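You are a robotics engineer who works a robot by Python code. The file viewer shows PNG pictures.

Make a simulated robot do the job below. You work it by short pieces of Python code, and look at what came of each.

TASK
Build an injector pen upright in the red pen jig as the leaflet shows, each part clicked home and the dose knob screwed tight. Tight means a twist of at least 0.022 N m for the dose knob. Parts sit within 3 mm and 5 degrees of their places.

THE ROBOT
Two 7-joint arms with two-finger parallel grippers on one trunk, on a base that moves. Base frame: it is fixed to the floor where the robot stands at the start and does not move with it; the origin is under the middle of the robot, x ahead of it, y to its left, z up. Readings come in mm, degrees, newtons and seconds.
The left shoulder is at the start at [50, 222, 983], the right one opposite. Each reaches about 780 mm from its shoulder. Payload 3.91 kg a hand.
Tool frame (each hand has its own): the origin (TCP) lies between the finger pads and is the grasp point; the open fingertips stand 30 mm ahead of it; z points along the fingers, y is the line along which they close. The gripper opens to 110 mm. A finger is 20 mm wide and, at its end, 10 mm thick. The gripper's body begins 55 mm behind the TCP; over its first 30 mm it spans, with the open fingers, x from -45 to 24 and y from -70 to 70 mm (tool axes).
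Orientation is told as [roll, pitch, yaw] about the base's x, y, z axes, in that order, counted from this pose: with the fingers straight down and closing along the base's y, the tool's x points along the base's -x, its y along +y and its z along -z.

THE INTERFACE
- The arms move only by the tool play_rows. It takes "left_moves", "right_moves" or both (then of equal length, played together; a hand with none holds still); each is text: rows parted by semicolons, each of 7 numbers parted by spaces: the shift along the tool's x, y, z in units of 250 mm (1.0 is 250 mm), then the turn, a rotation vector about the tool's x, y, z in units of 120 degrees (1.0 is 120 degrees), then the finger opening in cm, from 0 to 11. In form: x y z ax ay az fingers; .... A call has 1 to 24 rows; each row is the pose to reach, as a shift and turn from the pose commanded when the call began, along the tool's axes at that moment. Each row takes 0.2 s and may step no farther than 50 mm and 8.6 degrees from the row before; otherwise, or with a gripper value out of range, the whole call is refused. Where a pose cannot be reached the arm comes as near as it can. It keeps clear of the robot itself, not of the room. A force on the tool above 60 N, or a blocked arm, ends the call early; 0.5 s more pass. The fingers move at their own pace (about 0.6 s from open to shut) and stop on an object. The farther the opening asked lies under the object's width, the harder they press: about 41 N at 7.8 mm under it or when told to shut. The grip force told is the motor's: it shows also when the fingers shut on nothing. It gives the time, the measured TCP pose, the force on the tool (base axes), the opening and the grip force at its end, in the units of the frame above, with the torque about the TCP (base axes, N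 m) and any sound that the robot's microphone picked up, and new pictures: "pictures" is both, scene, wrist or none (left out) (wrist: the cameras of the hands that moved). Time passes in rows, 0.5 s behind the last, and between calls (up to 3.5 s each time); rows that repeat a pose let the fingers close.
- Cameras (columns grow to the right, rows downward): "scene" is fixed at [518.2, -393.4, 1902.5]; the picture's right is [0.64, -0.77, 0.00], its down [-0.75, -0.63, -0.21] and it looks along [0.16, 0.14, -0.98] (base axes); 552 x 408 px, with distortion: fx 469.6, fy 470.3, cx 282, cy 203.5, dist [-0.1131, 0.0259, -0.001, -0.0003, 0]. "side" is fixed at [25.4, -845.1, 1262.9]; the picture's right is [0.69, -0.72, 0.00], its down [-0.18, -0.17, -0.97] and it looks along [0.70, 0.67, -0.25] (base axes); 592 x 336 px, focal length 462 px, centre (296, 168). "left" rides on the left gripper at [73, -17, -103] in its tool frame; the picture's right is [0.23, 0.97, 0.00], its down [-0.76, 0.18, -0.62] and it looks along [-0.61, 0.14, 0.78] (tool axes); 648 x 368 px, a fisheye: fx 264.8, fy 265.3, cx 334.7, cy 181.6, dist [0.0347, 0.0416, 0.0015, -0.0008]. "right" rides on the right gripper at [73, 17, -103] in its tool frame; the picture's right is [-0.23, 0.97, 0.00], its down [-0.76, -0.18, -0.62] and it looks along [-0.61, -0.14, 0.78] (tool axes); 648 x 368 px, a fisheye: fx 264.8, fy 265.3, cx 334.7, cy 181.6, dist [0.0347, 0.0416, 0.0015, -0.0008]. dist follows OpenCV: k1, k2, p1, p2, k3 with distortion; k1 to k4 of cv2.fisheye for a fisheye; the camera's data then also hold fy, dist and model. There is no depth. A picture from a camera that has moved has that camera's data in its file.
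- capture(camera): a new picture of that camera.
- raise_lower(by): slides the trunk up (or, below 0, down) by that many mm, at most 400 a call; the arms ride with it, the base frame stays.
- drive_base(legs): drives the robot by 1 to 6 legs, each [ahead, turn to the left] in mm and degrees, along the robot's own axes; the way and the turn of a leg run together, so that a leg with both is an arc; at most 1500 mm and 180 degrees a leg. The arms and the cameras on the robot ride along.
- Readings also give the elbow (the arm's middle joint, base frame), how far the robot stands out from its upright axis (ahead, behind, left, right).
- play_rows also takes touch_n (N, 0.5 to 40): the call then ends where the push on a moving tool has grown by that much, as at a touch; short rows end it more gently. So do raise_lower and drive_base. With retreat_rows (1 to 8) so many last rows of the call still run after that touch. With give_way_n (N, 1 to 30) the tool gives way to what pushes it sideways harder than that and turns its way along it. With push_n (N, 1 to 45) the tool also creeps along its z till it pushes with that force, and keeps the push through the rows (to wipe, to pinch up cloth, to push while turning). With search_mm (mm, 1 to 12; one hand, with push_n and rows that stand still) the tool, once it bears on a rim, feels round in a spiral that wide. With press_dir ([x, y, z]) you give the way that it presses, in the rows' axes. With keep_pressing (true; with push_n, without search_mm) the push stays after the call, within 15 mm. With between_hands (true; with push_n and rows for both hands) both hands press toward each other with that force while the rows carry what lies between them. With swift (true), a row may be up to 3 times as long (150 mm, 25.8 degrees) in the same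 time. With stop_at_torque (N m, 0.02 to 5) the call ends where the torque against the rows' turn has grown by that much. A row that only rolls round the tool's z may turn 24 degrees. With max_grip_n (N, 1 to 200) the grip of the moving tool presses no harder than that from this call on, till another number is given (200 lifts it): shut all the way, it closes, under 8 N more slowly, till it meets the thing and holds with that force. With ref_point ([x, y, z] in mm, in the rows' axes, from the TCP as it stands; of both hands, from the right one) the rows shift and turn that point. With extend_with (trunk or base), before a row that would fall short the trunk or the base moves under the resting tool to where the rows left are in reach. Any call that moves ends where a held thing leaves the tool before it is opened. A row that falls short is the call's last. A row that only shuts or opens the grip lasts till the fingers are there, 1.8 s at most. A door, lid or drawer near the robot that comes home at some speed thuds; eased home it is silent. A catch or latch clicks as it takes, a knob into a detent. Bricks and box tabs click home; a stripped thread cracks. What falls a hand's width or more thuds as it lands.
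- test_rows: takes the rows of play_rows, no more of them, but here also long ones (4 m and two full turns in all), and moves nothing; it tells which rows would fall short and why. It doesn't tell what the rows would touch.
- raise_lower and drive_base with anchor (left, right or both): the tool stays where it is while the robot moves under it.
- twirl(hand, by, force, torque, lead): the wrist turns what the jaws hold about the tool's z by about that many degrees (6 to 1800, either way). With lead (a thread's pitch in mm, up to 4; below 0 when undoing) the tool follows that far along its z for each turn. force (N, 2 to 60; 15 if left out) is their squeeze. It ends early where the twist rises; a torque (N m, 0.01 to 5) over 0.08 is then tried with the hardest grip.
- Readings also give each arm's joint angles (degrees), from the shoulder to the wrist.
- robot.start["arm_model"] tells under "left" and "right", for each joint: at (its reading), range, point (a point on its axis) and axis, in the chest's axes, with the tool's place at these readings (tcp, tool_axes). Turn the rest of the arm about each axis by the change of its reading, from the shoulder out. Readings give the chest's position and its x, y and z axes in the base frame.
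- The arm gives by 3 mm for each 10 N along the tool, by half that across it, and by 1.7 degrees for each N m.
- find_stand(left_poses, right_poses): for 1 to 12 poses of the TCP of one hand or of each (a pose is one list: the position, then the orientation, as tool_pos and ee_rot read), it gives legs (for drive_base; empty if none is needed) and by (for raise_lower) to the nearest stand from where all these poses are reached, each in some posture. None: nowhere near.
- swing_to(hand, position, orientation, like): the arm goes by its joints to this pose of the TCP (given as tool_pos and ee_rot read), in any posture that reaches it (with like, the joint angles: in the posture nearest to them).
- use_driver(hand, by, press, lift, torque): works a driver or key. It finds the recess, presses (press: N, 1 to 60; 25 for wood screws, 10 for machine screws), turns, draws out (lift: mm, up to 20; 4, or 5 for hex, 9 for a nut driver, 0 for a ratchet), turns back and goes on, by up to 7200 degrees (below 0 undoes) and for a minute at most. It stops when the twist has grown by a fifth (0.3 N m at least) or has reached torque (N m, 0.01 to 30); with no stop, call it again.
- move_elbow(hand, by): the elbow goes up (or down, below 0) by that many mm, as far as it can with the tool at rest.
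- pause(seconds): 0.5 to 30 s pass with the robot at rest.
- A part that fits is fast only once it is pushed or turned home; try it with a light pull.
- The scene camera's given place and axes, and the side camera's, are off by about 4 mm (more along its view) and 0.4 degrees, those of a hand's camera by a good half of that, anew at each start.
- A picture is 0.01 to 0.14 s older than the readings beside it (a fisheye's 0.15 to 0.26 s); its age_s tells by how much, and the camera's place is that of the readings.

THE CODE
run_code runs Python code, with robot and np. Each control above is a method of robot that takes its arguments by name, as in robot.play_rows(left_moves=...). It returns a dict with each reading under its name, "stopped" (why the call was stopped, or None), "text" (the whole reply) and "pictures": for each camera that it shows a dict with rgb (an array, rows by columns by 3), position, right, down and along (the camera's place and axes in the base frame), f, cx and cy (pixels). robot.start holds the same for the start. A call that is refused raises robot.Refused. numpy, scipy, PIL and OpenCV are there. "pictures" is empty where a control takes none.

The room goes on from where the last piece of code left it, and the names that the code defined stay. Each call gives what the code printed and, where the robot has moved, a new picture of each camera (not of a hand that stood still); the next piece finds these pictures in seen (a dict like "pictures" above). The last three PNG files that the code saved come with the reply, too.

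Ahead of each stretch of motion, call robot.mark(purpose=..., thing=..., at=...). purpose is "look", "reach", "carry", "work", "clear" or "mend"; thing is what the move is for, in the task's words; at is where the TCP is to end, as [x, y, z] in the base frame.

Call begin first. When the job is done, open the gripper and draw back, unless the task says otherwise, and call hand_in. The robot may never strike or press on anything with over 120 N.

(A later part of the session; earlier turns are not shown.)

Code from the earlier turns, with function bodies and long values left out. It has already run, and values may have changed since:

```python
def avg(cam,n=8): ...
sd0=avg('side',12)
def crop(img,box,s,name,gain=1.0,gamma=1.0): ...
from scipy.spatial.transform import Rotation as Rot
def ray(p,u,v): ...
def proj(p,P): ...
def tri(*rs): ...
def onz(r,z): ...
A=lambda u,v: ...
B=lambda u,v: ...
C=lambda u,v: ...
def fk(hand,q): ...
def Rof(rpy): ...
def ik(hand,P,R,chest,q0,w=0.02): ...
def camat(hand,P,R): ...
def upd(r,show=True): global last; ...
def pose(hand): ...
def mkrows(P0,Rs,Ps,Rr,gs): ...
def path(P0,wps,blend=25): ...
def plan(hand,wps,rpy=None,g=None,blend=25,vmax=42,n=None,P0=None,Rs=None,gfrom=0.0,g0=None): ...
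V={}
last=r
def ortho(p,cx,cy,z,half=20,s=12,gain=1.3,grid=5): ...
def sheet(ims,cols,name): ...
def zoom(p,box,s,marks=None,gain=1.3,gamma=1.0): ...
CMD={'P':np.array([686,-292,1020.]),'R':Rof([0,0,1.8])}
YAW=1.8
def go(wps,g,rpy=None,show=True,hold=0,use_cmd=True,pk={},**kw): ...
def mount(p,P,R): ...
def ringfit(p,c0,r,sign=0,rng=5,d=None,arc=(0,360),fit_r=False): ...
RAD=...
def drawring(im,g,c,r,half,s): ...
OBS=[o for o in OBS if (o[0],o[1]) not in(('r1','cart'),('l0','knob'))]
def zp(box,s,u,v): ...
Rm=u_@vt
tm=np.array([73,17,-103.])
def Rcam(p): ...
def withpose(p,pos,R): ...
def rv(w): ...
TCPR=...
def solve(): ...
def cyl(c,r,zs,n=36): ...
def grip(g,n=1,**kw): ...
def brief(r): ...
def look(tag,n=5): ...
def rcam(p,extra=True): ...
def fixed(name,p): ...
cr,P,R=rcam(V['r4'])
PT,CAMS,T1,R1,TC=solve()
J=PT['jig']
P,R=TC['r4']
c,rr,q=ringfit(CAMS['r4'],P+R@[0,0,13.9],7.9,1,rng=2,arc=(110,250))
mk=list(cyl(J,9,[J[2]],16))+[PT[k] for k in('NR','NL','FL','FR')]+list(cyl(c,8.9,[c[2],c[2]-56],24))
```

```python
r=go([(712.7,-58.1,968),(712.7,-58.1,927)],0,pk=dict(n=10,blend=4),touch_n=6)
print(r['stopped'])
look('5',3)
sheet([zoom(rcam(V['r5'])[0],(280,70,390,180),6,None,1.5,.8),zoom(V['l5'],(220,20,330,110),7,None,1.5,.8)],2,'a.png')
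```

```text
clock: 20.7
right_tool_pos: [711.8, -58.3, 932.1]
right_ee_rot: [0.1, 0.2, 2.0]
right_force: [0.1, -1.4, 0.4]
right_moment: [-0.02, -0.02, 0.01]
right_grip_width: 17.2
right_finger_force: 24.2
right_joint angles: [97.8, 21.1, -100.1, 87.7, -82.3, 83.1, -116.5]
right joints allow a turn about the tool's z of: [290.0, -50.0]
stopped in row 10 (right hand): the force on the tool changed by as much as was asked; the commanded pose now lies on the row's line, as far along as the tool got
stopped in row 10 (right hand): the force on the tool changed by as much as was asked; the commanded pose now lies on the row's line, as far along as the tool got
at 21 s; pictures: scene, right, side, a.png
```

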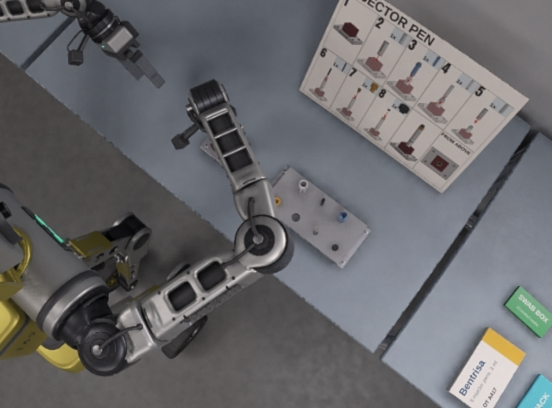

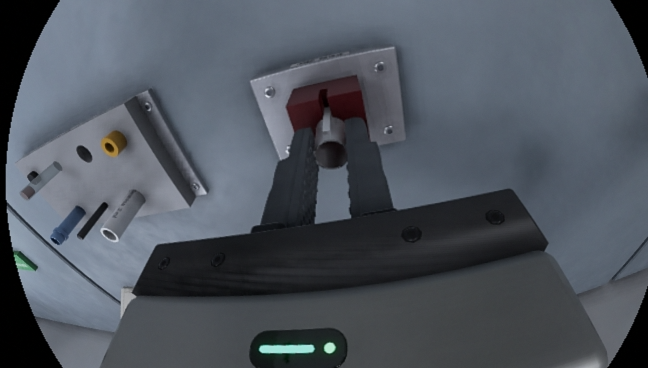

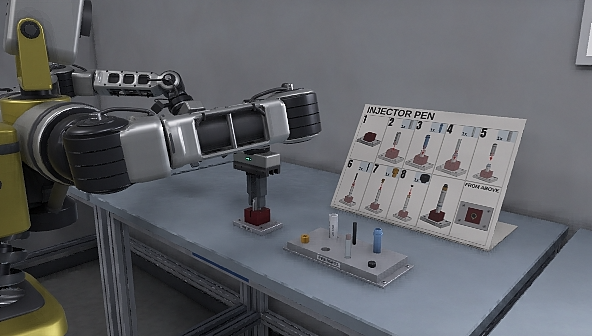

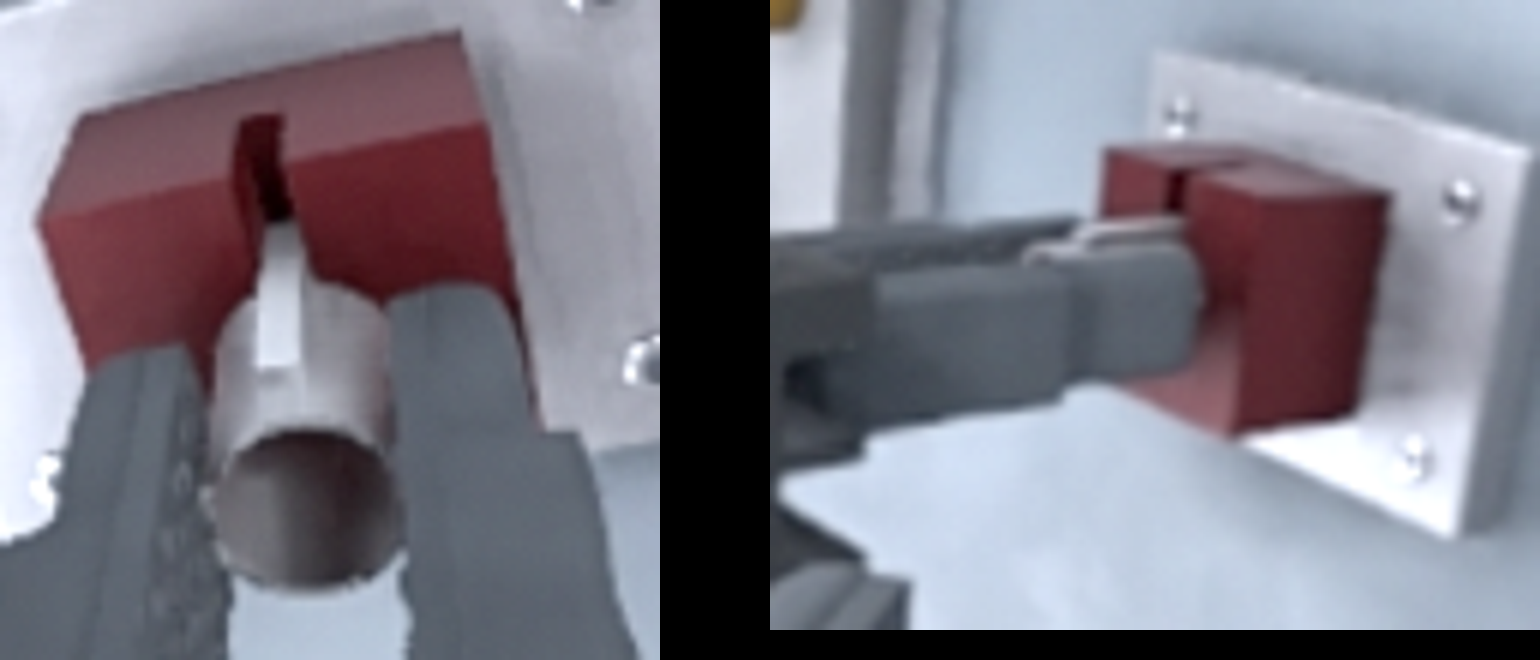

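```python
CMD['P']=np.array([712.7,-58.1,last['right_tool_pos'][2]]);CMD['R']=Rof((0,0,YAW))
def press(n,g=0,rows=6,**kw):
    r=upd(robot.play_rows(right_moves='; '.join(['0 0 0 0 0 0 %.2f'%(g/10)]*rows),push_n=n,**kw));return r
robot.mark(purpose='work',thing='press the white pen cap home in the jig',at=[712.7,-58.1,931])
r=press(15)
```

```text
clock: 22.1
right_tool_pos: [711.9, -58.2, 931.7]
right_ee_rot: [0.1, -0.2, 1.8]
right_force: [-0.9, -2.3, 15.6]
right_mean force: [-1.15, -1.6, 13.18]
right_moment: [-0.12, 0.05, 0.01]
right_grip_width: 17.2
right_finger_force: 24.7
right_joint angles: [97.6, 21.1, -100.1, 87.6, -82.6, 82.9, -116.4]
right joints allow a turn about the tool's z of: [290.0, -50.0]
at 22 s; pictures: scene, side
```

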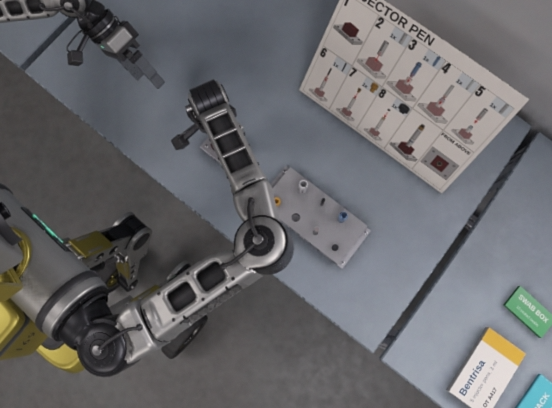

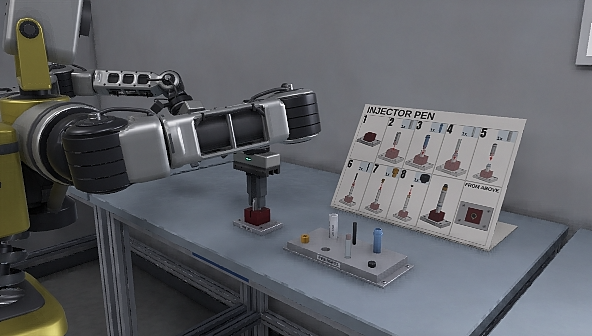

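```python
print(last['text'])
r=press(28,rows=7)
print([k for k in r.keys()])
```

```text
clock: 22.1
left_tool_pos: [696.4, 141.2, 1023.1]
left_ee_rot: [-39.8, -0.2, -0.1]
left_force: [-0.5, 0.6, -0.5]
left_mean force: [-0.05, -0.28, 0.31]
left_moment: [-0.01, 0.0, -0.02]
left_grip_width: 110.1
left_finger_force: 0.0
left_joint angles: [108.1, 53.3, -104.9, 99.6, -48.3, 61.5, -144.2]
left_elbow: [475.4, 449.8, 1175.4]
right_tool_pos: [711.9, -58.2, 931.7]
right_ee_rot: [0.1, -0.2, 1.8]
right_force: [-0.9, -2.3, 15.6]
right_mean force: [-1.15, -1.6, 13.18]
right_moment: [-0.12, 0.05, 0.01]
right_grip_width: 17.2
right_finger_force: 24.7
right_joint angles: [97.6, 21.1, -100.1, 87.6, -82.6, 82.9, -116.4]
right_elbow: [577.6, -310.2, 1152.1]
right joints allow a turn about the tool's z of: [290.0, -50.0]
trunk travel left (down, up): [-362.0, 120.0]
robot x, y, heading: [241.8, -1.2, 0.1]
stands out: [515.0, 293.0, 517.0, 375.0]
chest position: [241.6, -0.8, 1119.8]
chest axes: [[1.0, 0.0014, 0.0013], [-0.0014, 1.0, 0.0], [-0.0013, 0.0, 1.0]]
clock: 23.7
right_tool_pos: [712.5, -57.6, 924.1]
right_ee_rot: [0.3, -0.5, 1.8]
right_force: [-2.3, -1.9, 27.7]
right_mean force: [-0.97, -1.9, 21.61]
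right_moment: [-0.17, 0.08, 0.0]
right_grip_width: 17.8
right_finger_force: 24.6
right_joint angles: [96.8, 21.1, -100.4, 87.5, -83.5, 82.0, -116.4]
right joints allow a turn about the tool's z of: [290.0, -50.0]
['stopped', 'text', 'clock', 'left_tool_pos', 'left_ee_rot', 'left_force', 'left_mean force', 'left_moment', 'left_grip_width', 'left_finger_force', 'left_joint angles', 'left_elbow', 'right_tool_pos', 'right_ee_rot', 'right_force', 'right_mean force', 'right_moment', 'right_grip_width', 'right_finger_force', 'right_joint angles', 'right_elbow', "right joints allow a turn about the tool's z of", 'trunk travel left (down, up)', 'robot x, y, heading', 'stands out', 'chest position', 'chest axes', 'pictures']
at 24 s; pictures: scene, right, side
```

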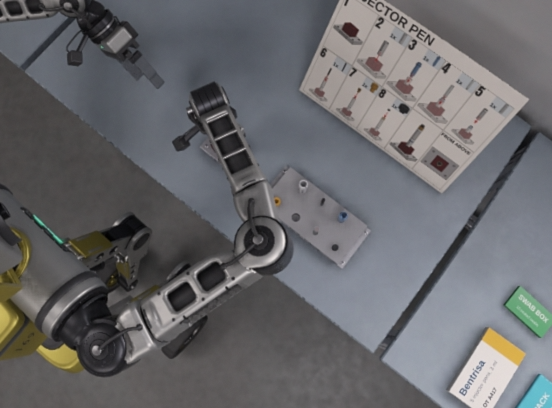

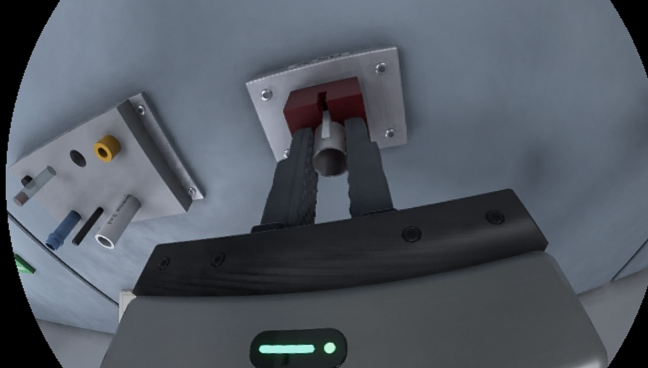

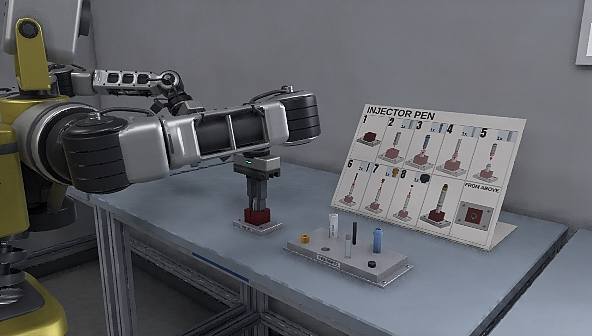

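```python
def go(wps,g,rpy=None,show=True,hold=0,use_cmd=True,pk={},pre=None,post=None,**kw):
    rpy=(0,0,YAW) if rpy is None else rpy
    P0,Rs=(CMD['P'],CMD['R']) if use_cmd else pose('right')
    rows=plan('right',wps,rpy=rpy,g=g,P0=P0,Rs=Rs,**pk)
    if pre is not None: rows='0 0 0 0 0 0 %.2f; '%(pre/10)+rows
    lr=rows.split('; ')[-1]
    if hold: rows+=('; '+lr)*hold
    if post is not None: rows+='; '+lr.rsplit(' ',1)[0]+' %.2f'%(post/10)
    r=upd(robot.play_rows(right_moves=rows,**kw),show)
    CMD['P'],CMD['R']=np.array(wps[-1],float),Rof(rpy)
    if r['stopped'] or kw.get('push_n'): CMD['P'][2]=r['right_tool_pos'][2]
    return r
CMD['P']=np.array([712.7,-58.1,924.1])
robot.mark(purpose='clear',thing='white pen cap',at=[712.7,-58.1,924])
grip(32)
robot.mark(purpose='reach',thing='blue cartridge holder',at=[753,-372.6,938])
r=go([(712.7,-58.1,985),(752.5,-372.6,985),(752.5,-372.6,957)],32,pk=dict(blend=[30,40]))
look('6',6)
cr,P,R=rcam(V['r6']);print(P)
c,rr,q=ringfit(cr,PT['blue'],5.7,1,rng=3,fit_r=True);print(c,rr)
sheet([zoom(cr,(300,80,370,160),11,None,1.6,.8),zoom(V['l6'],(240,25,310,95),11,None,1.5,.8)],2,'a.png')
```

```text
clock: 25.2
right_tool_pos: [714.6, -58.5, 925.2]
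right_ee_rot: [0.1, -0.3, 1.8]
right_force: [0.2, -0.7, 0.1]
right_mean force: [-0.03, -0.09, 0.12]
right_moment: [0.01, 0.01, 0.01]
right_grip_width: 32.4
right_finger_force: 0.0
right_joint angles: [96.9, 21.2, -100.3, 87.7, -83.3, 82.2, -116.3]
right joints allow a turn about the tool's z of: [290.0, -50.0]
clock: 28.1
right_tool_pos: [753.3, -373.2, 943.7]
right_ee_rot: [-0.1, 0.2, 1.9]
right_force: [0.0, -0.6, -0.1]
right_moment: [0.0, 0.0, -0.01]
right_grip_width: 32.4
right_finger_force: 0.0
right_joint angles: [97.6, 55.7, -99.2, 76.8, -85.1, 88.3, -161.2]
right joints allow a turn about the tool's z of: [330.0, -10.0]
[ 753.70976541 -372.78549277  943.49897654]
[ 752.40374475 -372.23022937  918.59683211] 6.092321034550157
at 28 s; pictures: scene, right, side, a.png
```

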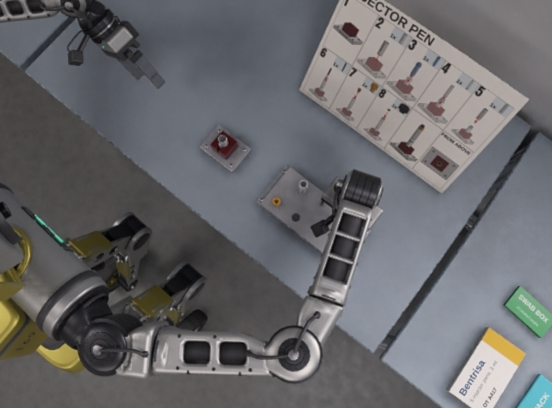

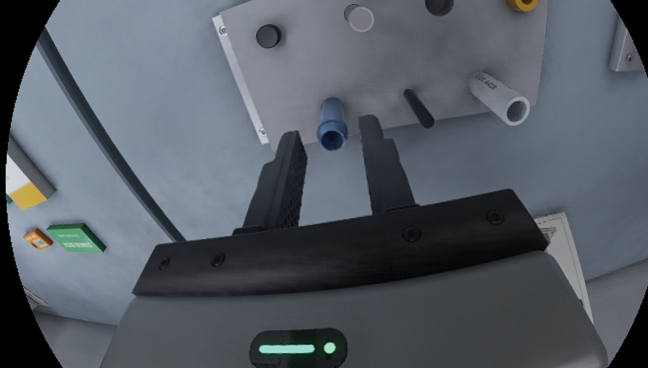

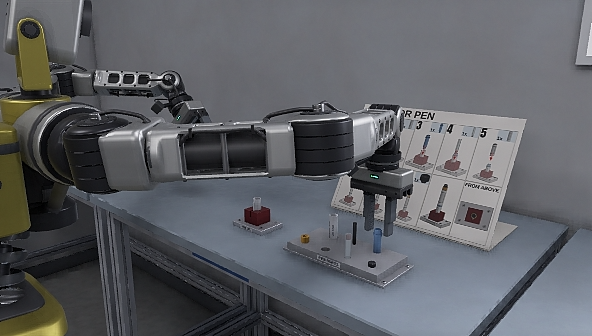

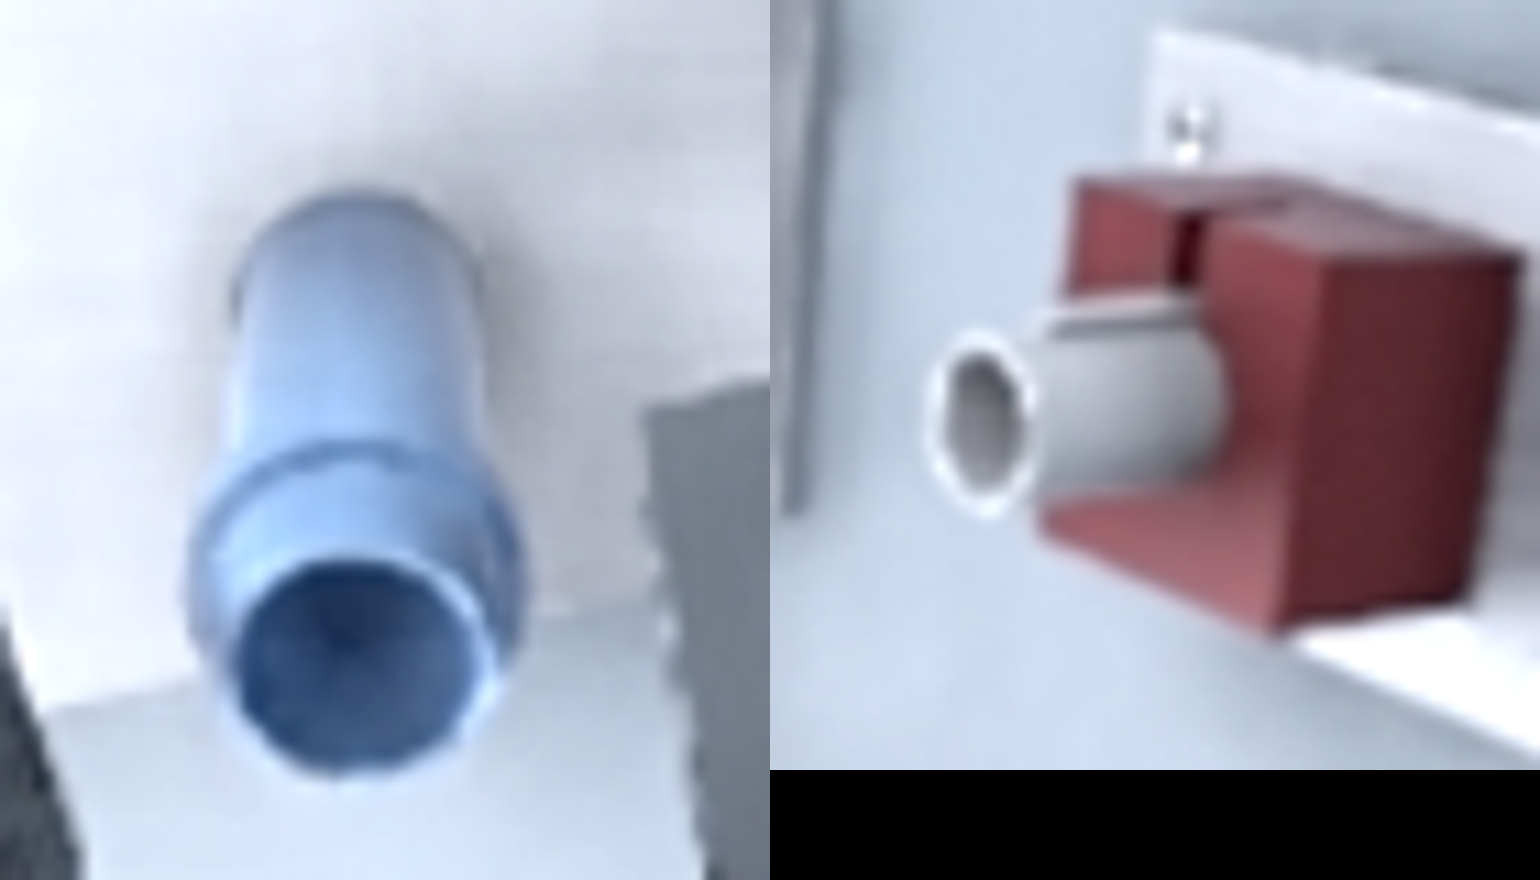

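```python
print(last['text'])
print(plan('right',[(712.7,-58.1,985),(752.5,-372.6,985),(752.5,-372.6,957)],rpy=(0,0,1.8),g=32,P0=(712.7,-58.1,924.1),Rs=Rof((0,0,1.8)),blend=[30,40]).replace('; ','\n'))
for k in('body','button'):
    c2,rr,q=ringfit(cr,PT[k],*RAD[k],rng=3);print(k,c2.round(1),PT[k].round(1));OBS.append(('r6',k,proj(cr,c2)[0],.3))
OBS.append(('r6','blue',proj(cr,c)[0],.25))
c2,rr,q=ringfit(cr,PT['cart'],5.6,0,rng=2);print(c2);OBS.append(('r6','cart',proj(cr,c2)[0],.5))
TCPR['r6']=([(753.3,-373.2,943.7)],(-.1,.2,1.9))
PT,CAMS,T1,R1,TC=solve();print({v:TC[v][0].round(1) for v in TC})
b=PT['blue'];z=b[2]
mk=list(cyl(b,7.2,[z],20))+list(cyl(b,9,[z-8,z-11],30))+list(cyl(b,7.5,[869.5],20))
sheet([zoom(CAMS['r6'],(305,85,360,160),12,mk,1.6,.8),zoom(fixed('side',sd0),(360,220,395,260),22,mk,1.3)],2,'a.png')
cl=fixed('l1',V['l6']);J=PT['jig']
zoom(cl,(240,25,310,95),12,list(cyl(J,9,[917.8,J[2]],16))+[PT[k] for k in('NR','NL','FL','FR')],1.4,.8).save('b.png')
```

```text
clock: 28.1
left_tool_pos: [696.3, 140.1, 1022.2]
left_ee_rot: [-39.8, 0.0, -0.1]
left_force: [0.1, -1.2, -0.3]
left_moment: [-0.03, 0.0, 0.0]
left_grip_width: 110.1
left_finger_force: 0.1
left_joint angles: [108.1, 53.4, -104.9, 99.7, -48.3, 61.5, -144.1]
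left_elbow: [475.4, 449.8, 1175.4]
right_tool_pos: [753.3, -373.2, 943.7]
right_ee_rot: [-0.1, 0.2, 1.9]
right_force: [0.0, -0.6, -0.1]
right_moment: [0.0, 0.0, -0.01]
right_grip_width: 32.4
right_finger_force: 0.0
right_joint angles: [97.6, 55.7, -99.2, 76.8, -85.1, 88.3, -161.2]
right_elbow: [475.9, -455.7, 1142.2]
right joints allow a turn about the tool's z of: [330.0, -10.0]
trunk travel left (down, up): [-361.0, 122.0]
robot x, y, heading: [241.8, -1.2, 0.1]
stands out: [555.0, 293.0, 518.0, 519.0]
chest position: [244.6, -0.2, 1118.5]
chest axes: [[1.0, 0.0014, -0.0001], [-0.0014, 1.0, 0.0], [0.0001, 0.0, 1.0]]
0.00000 0.00000 -0.03095 0.00000 0.00000 0.00000 3.20
0.00000 0.00000 -0.10863 0.00000 0.00000 0.00000 3.20
-0.00369 -0.03897 -0.22145 0.00000 0.00000 0.00000 3.20
-0.01760 -0.18571 -0.24360 0.00000 0.00000 0.00000 3.20
-0.03192 -0.33688 -0.24360 0.00000 0.00000 0.00000 3.20
-0.04624 -0.48805 -0.24360 0.00000 0.00000 0.00000 3.20
-0.06056 -0.63922 -0.24360 0.00000 0.00000 0.00000 3.20
-0.07489 -0.79039 -0.24360 0.00000 0.00000 0.00000 3.20
-0.08921 -0.94156 -0.24360 0.00000 0.00000 0.00000 3.20
-0.10353 -1.09273 -0.24360 0.00000 0.00000 0.00000 3.20
-0.11496 -1.21329 -0.22174 0.00000 0.00000 0.00000 3.20
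-0.11930 -1.25917 -0.16230 0.00000 0.00000 0.00000 3.20
-0.11961 -1.26238 -0.13160 0.00000 0.00000 0.00000 3.20
body [ 749.6 -264.4  920.3] [ 749.8 -262.6  920.3]
button [ 694.7 -401.7  877.5] [ 693.5 -402.2  877.5]
[ 692.99029404 -346.7213251   918.19967626]
rms 0.74
cap [ 690.8 -291.9  911.5] [0.6 0.3 1.2]
blue [ 753.1 -372.5  917.9] [0.7 0.4 1.2]
cart [ 692.6 -346.7  917.7] [0.5 0.4 1.1]
body [ 750.2 -262.6  919.4] [0.6 0.3 1. ]
rod [ 751.8 -317.6  917.3] [0.9 0.4 1.3]
knob [ 689.  -236.6  883. ] [0.5 0.3 1.1]
button [ 694.2 -402.5  876.4] [0.6 0.5 1.2]
jig [713.8 -58.1 892.    1.8  21.6 860.   35.6  49.8] [0.6 0.4 1.1 0.2 0.1 1.1 0.2 0.2]
mount [-1.86  1.29  1.18 -0.12 -0.01 -0.02] [0.44 0.29 0.86 0.09 0.11 0.08] fing [-0.56  0.76  0.12]
r0 [ 0.19  0.07  0.03  0.01 -0.06 -0.03]
r1 [ 0.16  0.42  0.07  0.01 -0.    0.05]
r2 [ 0.62 -0.01 -0.75  0.05 -0.05 -0.05]
r3 [-0.1  -0.22 -0.51 -0.08  0.01  0.01]
r4 [-0.37 -0.22  0.02  0.    0.07 -0.  ]
r6 [-0.49 -0.04  1.33  0.02  0.04  0.02]
scene [ 0.78 -0.9   3.47  0.01 -0.15  0.02]
side [ 0.83 -2.56 -0.68 -0.07  0.1  -0.07]
l0 [-2.84  0.69  2.18  0.14  0.38 -0.19]
l1 [ 2.19  1.65  1.76  0.27 -0.13 -0.24]
{'r0': array([ 535. , -279.5, 1269.2]), 'r1': array([ 686.8, -291.7, 1020.2]), 'r2': array([ 688.8, -293. ,  956. ]), 'r3': array([ 690. , -292.1,  926.1]), 'r4': array([713.5, -58.9, 975.7]), 'r6': array([ 753.2, -372.8,  944.8])}
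at 28 s; pictures: a.png, b.png
```

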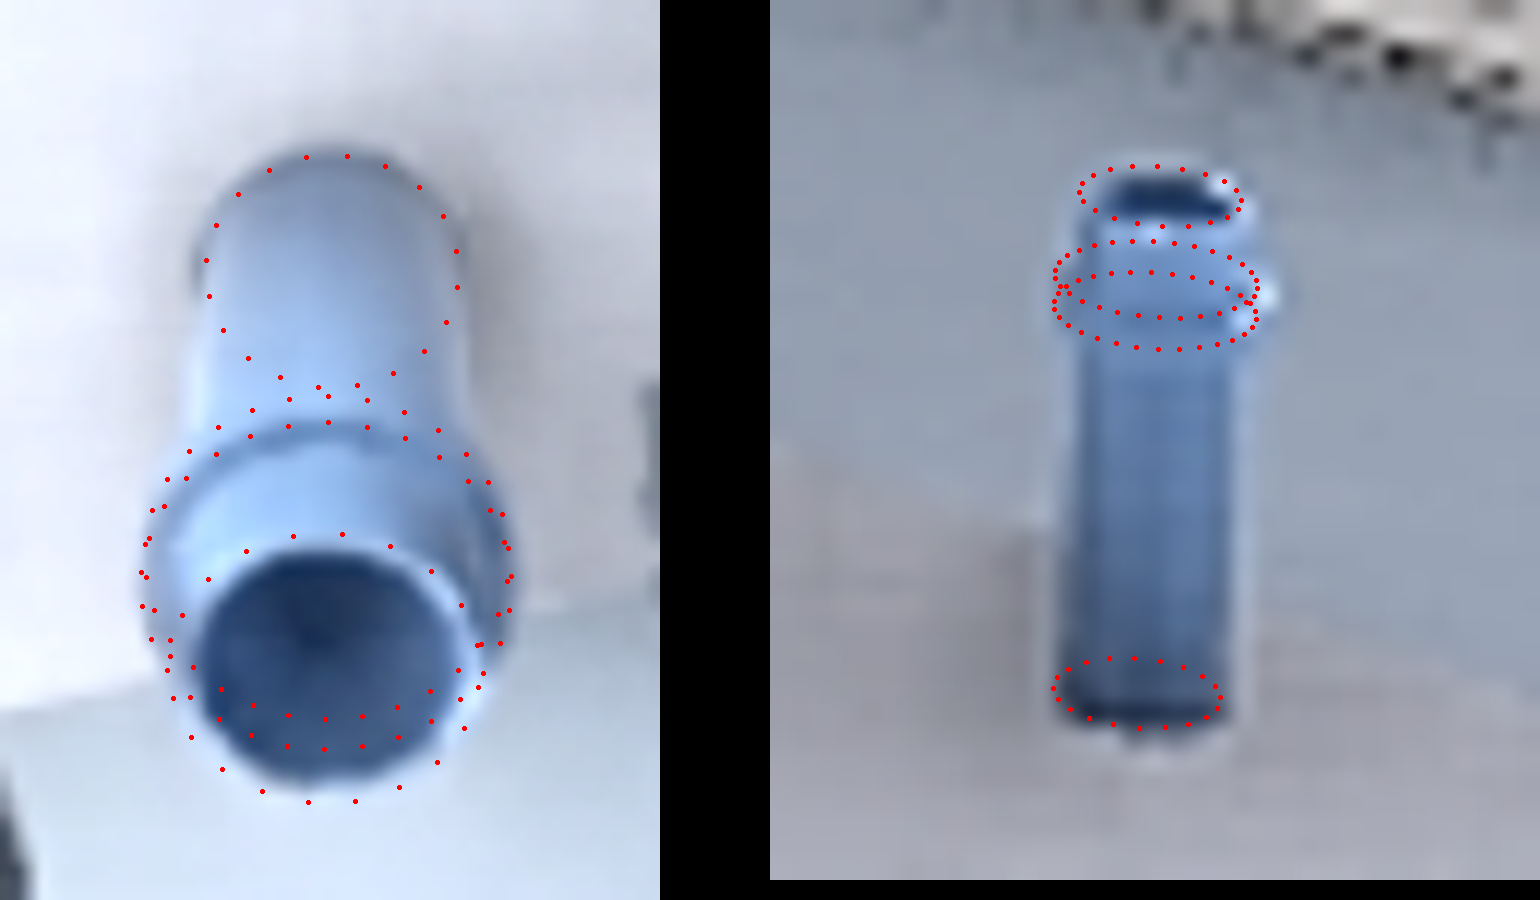

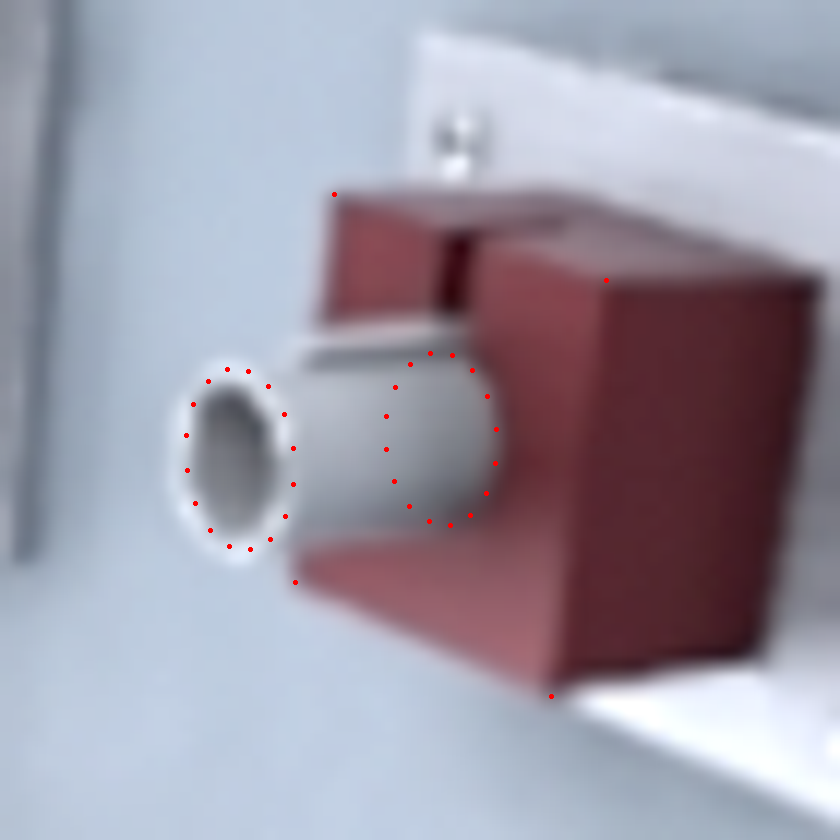

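```python
CMD['P']=np.array([752.5,-372.6,944.5]);CMD['R']=Rof((0,0,YAW))
r=go([(752.5,-372.3,941.1)],26,pk=dict(n=2),post=0,max_grip_n=40)
V['r7']=avg('right',4)
zoom(V['r7'],(300,90,370,170),11,None,1.6,.8).save('a.png')
```

```text
clock: 29.3
right_tool_pos: [751.9, -372.4, 938.9]
right_ee_rot: [-0.1, 0.2, 1.9]
right_force: [0.3, -0.1, 0.1]
right_moment: [0.01, 0.04, 0.03]
right_grip_width: 17.4
right_finger_force: 40.5
right_joint angles: [97.2, 55.8, -99.3, 77.1, -85.3, 87.9, -160.9]
right joints allow a turn about the tool's z of: [330.0, -10.0]
at 29 s; pictures: scene, right, side, a.png
```

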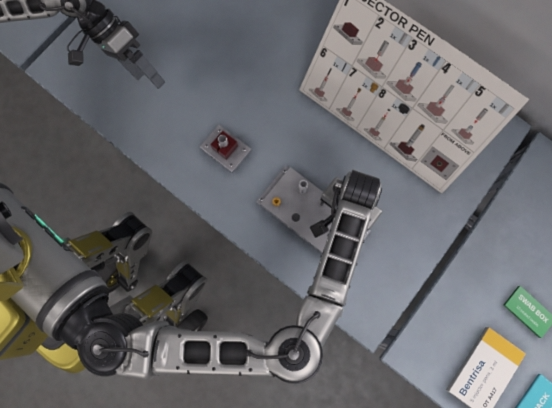

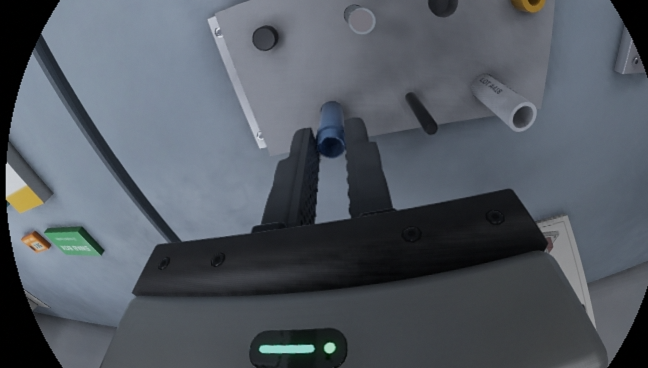

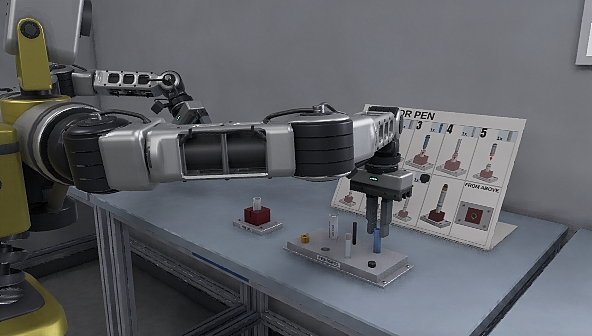

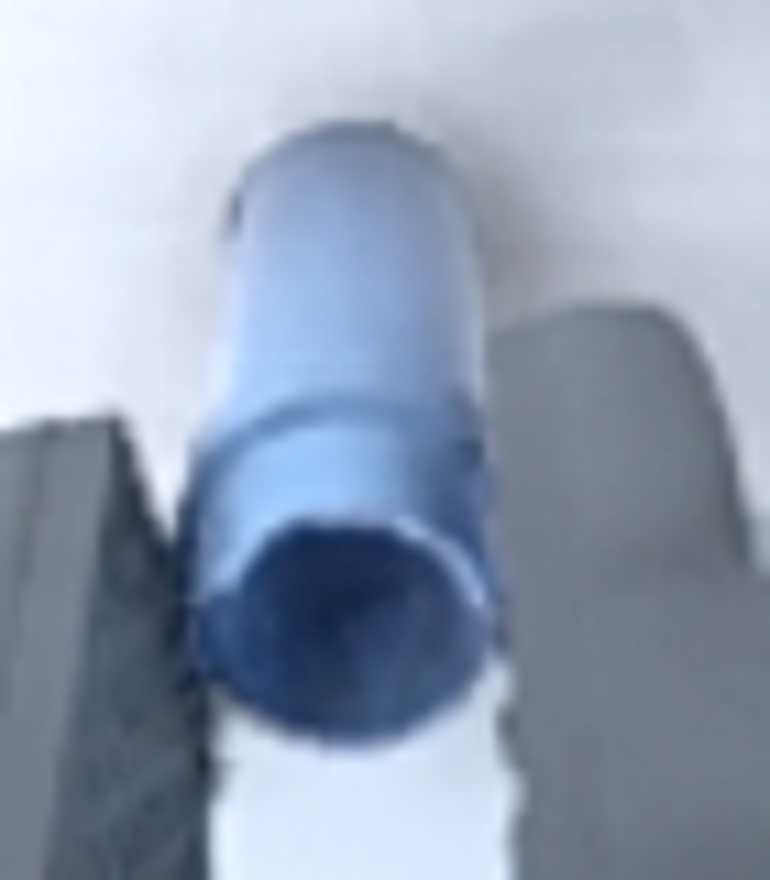

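```python
cr,P,R=rcam(V['r7']);print(P)
for k,(r_,s_) in dict(blue=(6.1,1),body=(6.6,1),button=(7.0,0),cart=(5.6,0)).items():
    c2,rr,q=ringfit(cr,PT[k],r_,s_,rng=2);print(k,c2.round(1),PT[k].round(1));OBS.append(('r7',k,proj(cr,c2)[0],.3 if k!='cart' else .5))
TCPR['r7']=([(751.9,-372.4,938.9)],(-.1,.2,1.9))
PT,CAMS,T1,R1,TC=solve();print({v:TC[v][0].round(1) for v in TC})
b=PT['blue'];z=b[2];P,R=TC['r7'];print('top in hand',(R.T@(b-P)).round(1))
mk=list(cyl(b,6.1,[z],20))+list(cyl(b,9,[z-8,z-11],30))+[P+R@[x,y,30] for x in(-9.5,9.5) for y in(-9.4,9.4)]
zoom(CAMS['r7'],(305,95,360,165),15,mk,1.9,.75).save('a.png')
```

```text
[ 752.85159013 -371.89875813  939.00220956]
blue [ 753.8 -371.7  917.9] [ 753.1 -372.5  917.9]
body [ 750.7 -261.2  919.4] [ 750.2 -262.6  919.4]
button [ 693.9 -402.3  876.4] [ 694.2 -402.5  876.4]
cart [ 692.6 -346.   917.7] [ 692.6 -346.7  917.7]
rms 0.75
cap [ 690.7 -291.8  911.9] [0.6 0.3 1.2]
blue [ 753.  -372.2  918.6] [0.7 0.4 1.2]
cart [ 692.5 -346.6  918.2] [0.5 0.3 1. ]
body [ 750.1 -262.5  919.9] [0.5 0.3 1. ]
rod [ 751.7 -317.5  917.8] [0.9 0.4 1.3]
knob [ 689.  -236.5  883.3] [0.5 0.3 1. ]
button [ 694.  -402.3  877. ] [0.5 0.5 1.2]
jig [713.8 -58.1 892.2   1.8  21.6 860.2  35.5  49.7] [0.6 0.4 1.1 0.2 0.1 1.1 0.2 0.2]
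mount [-1.79  1.34  1.21 -0.09 -0.04 -0.03] [0.44 0.29 0.85 0.09 0.11 0.08] fing [-0.56  0.76  0.11]
r0 [ 0.19  0.13  0.    0.02 -0.05 -0.01]
r1 [0.16 0.53 0.24 0.   0.   0.06]
r2 [ 0.62  0.05 -0.5   0.04 -0.04 -0.05]
r3 [-0.05 -0.15 -0.39 -0.07  0.01  0.01]
r4 [-0.42 -0.26  0.12 -0.01  0.07 -0.01]
r6 [-0.53  0.19  1.75 -0.    0.06  0.02]
r7 [ 0.02 -0.49 -0.62  0.02 -0.04 -0.01]
scene [ 0.86 -0.69  2.71  0.01 -0.16  0.03]
side [ 1.18 -1.77 -0.62 -0.13  0.05 -0.05]
l0 [-2.86  0.68  2.22  0.13  0.38 -0.18]
l1 [ 2.17  1.47  1.81  0.26 -0.12 -0.23]
{'r0': array([ 535. , -279.4, 1269.2]), 'r1': array([ 686.8, -291.6, 1020.4]), 'r2': array([ 688.8, -292.9,  956.2]), 'r3': array([ 690.1, -292.1,  926.3]), 'r4': array([713.5, -59. , 975.8]), 'r6': array([ 753.2, -372.6,  945.2]), 'r7': array([ 752.9, -372.4,  938.4])}
top in hand [-0.2  0.2 19.8]
at 29 s; pictures: a.png
```

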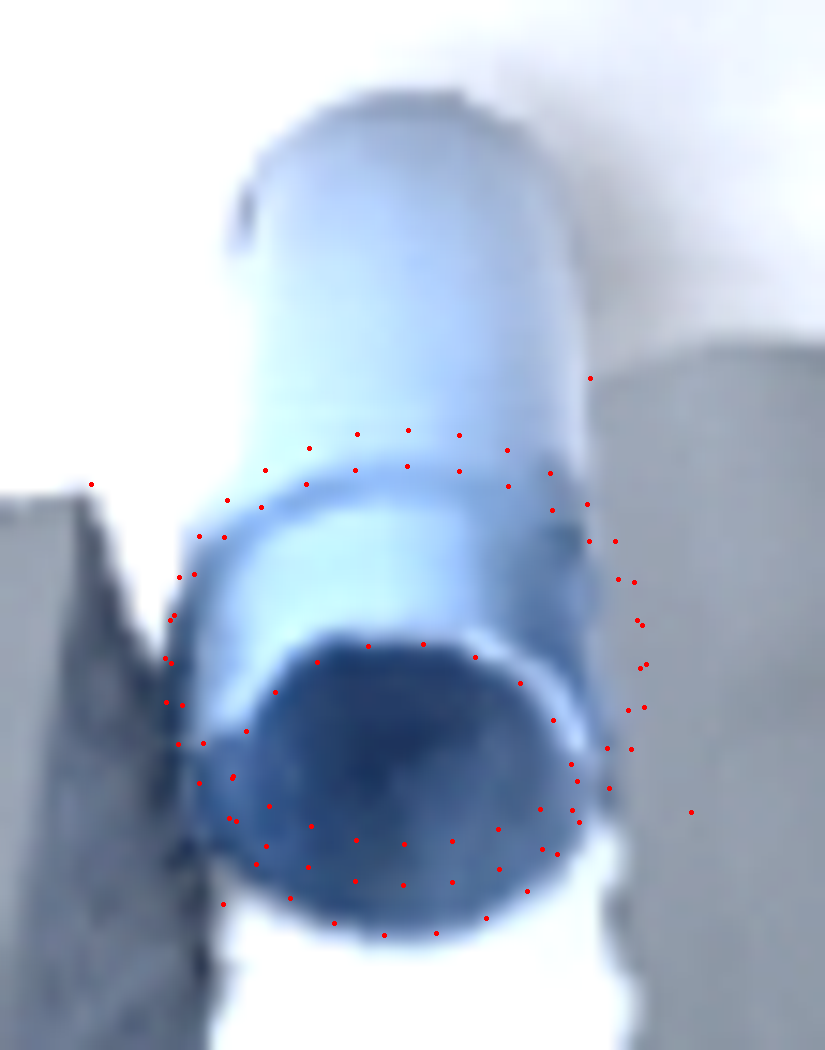

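```python
CMD['P']=np.array([752.5,-372.3,938.6])
robot.mark(purpose='carry',thing='blue cartridge holder into the cap',at=[713,-58.3,950])
r=go([(752.5,-372.3,1028),(712.8,-58.3,1028),(712.8,-58.3,1011)],0,pk=dict(blend=[26,30],vmax=38))
look('8',6)
cr,P,R=rcam(V['r8']);print(P)
J=PT['jig']
mk=[PT[k] for k in('NR','NL','FL','FR')]+list(cyl(J,9,[918.3],20))
sheet([zoom(cr,(295,45,375,165),8,mk,1.5,.8),zoom(fixed('l1',V['l8']),(200,35,300,95),10,mk,1.4,.8)],2,'a.png')
```

```text
clock: 32.9
right_tool_pos: [714.2, -58.7, 1011.9]
right_ee_rot: [-0.1, 0.1, 1.9]
right_force: [-0.5, 0.4, 0.0]
right_moment: [-0.04, -0.03, -0.03]
right_grip_width: 17.3
right_finger_force: 41.0
right_joint angles: [104.6, 20.7, -94.9, 85.1, -76.3, 91.6, -117.9]
right joints allow a turn about the tool's z of: [310.0, -50.0]
[ 714.73279833  -58.20609751 1011.53963387]
at 33 s; pictures: scene, right, side, a.png
```

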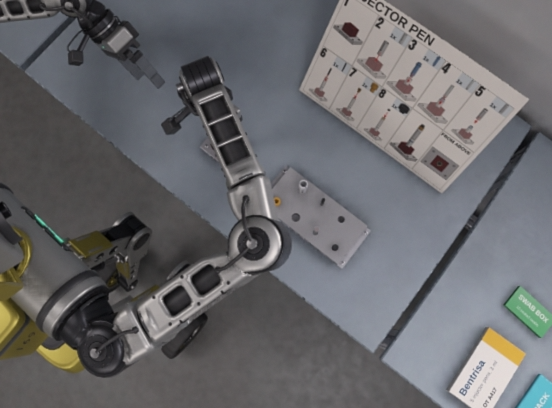

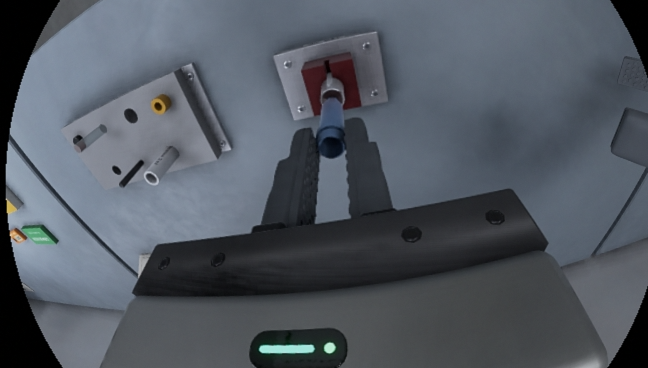

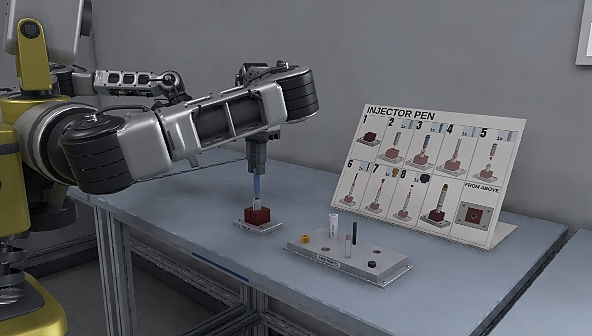

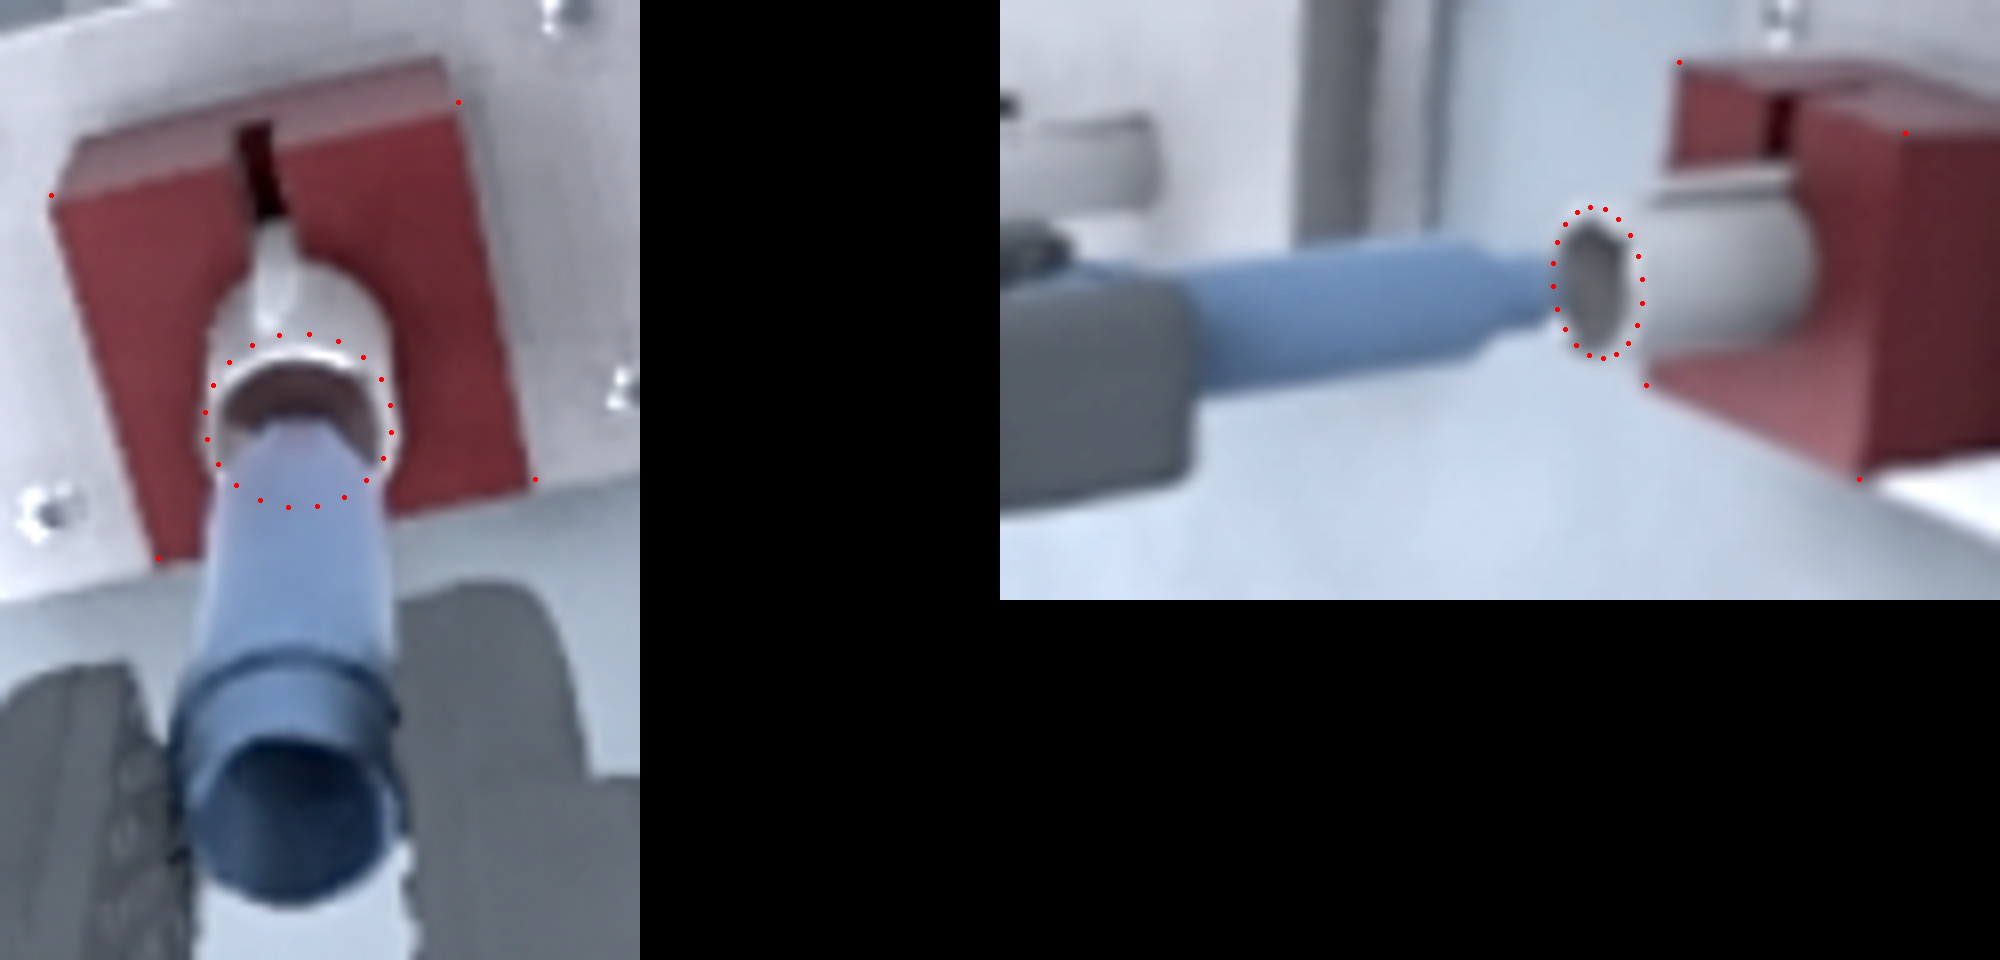

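```python
r=go([(712.8,-58.3,946)],0,pk=dict(n=14),touch_n=6)
look('9',3)
sheet([zoom(rcam(V['r9'])[0],(285,60,385,170),6,None,1.5,.8),zoom(V['l9'],(220,20,330,110),7,None,1.5,.8)],2,'a.png')
```

```text
clock: 36.7
right_tool_pos: [713.2, -57.1, 951.1]
right_ee_rot: [-0.1, 0.1, 1.9]
right_force: [0.1, -0.3, 1.8]
right_moment: [-0.03, -0.02, 0.0]
right_grip_width: 17.3
right_finger_force: 41.1
right_joint angles: [99.8, 21.1, -99.2, 87.4, -80.5, 85.0, -116.7]
right joints allow a turn about the tool's z of: [310.0, -50.0]
heard: snap
stopped in row 14 (right hand): the force on the tool changed by as much as was asked; the commanded pose now lies on the row's line, as far along as the tool got
at 37 s; pictures: scene, right, side, a.png
```

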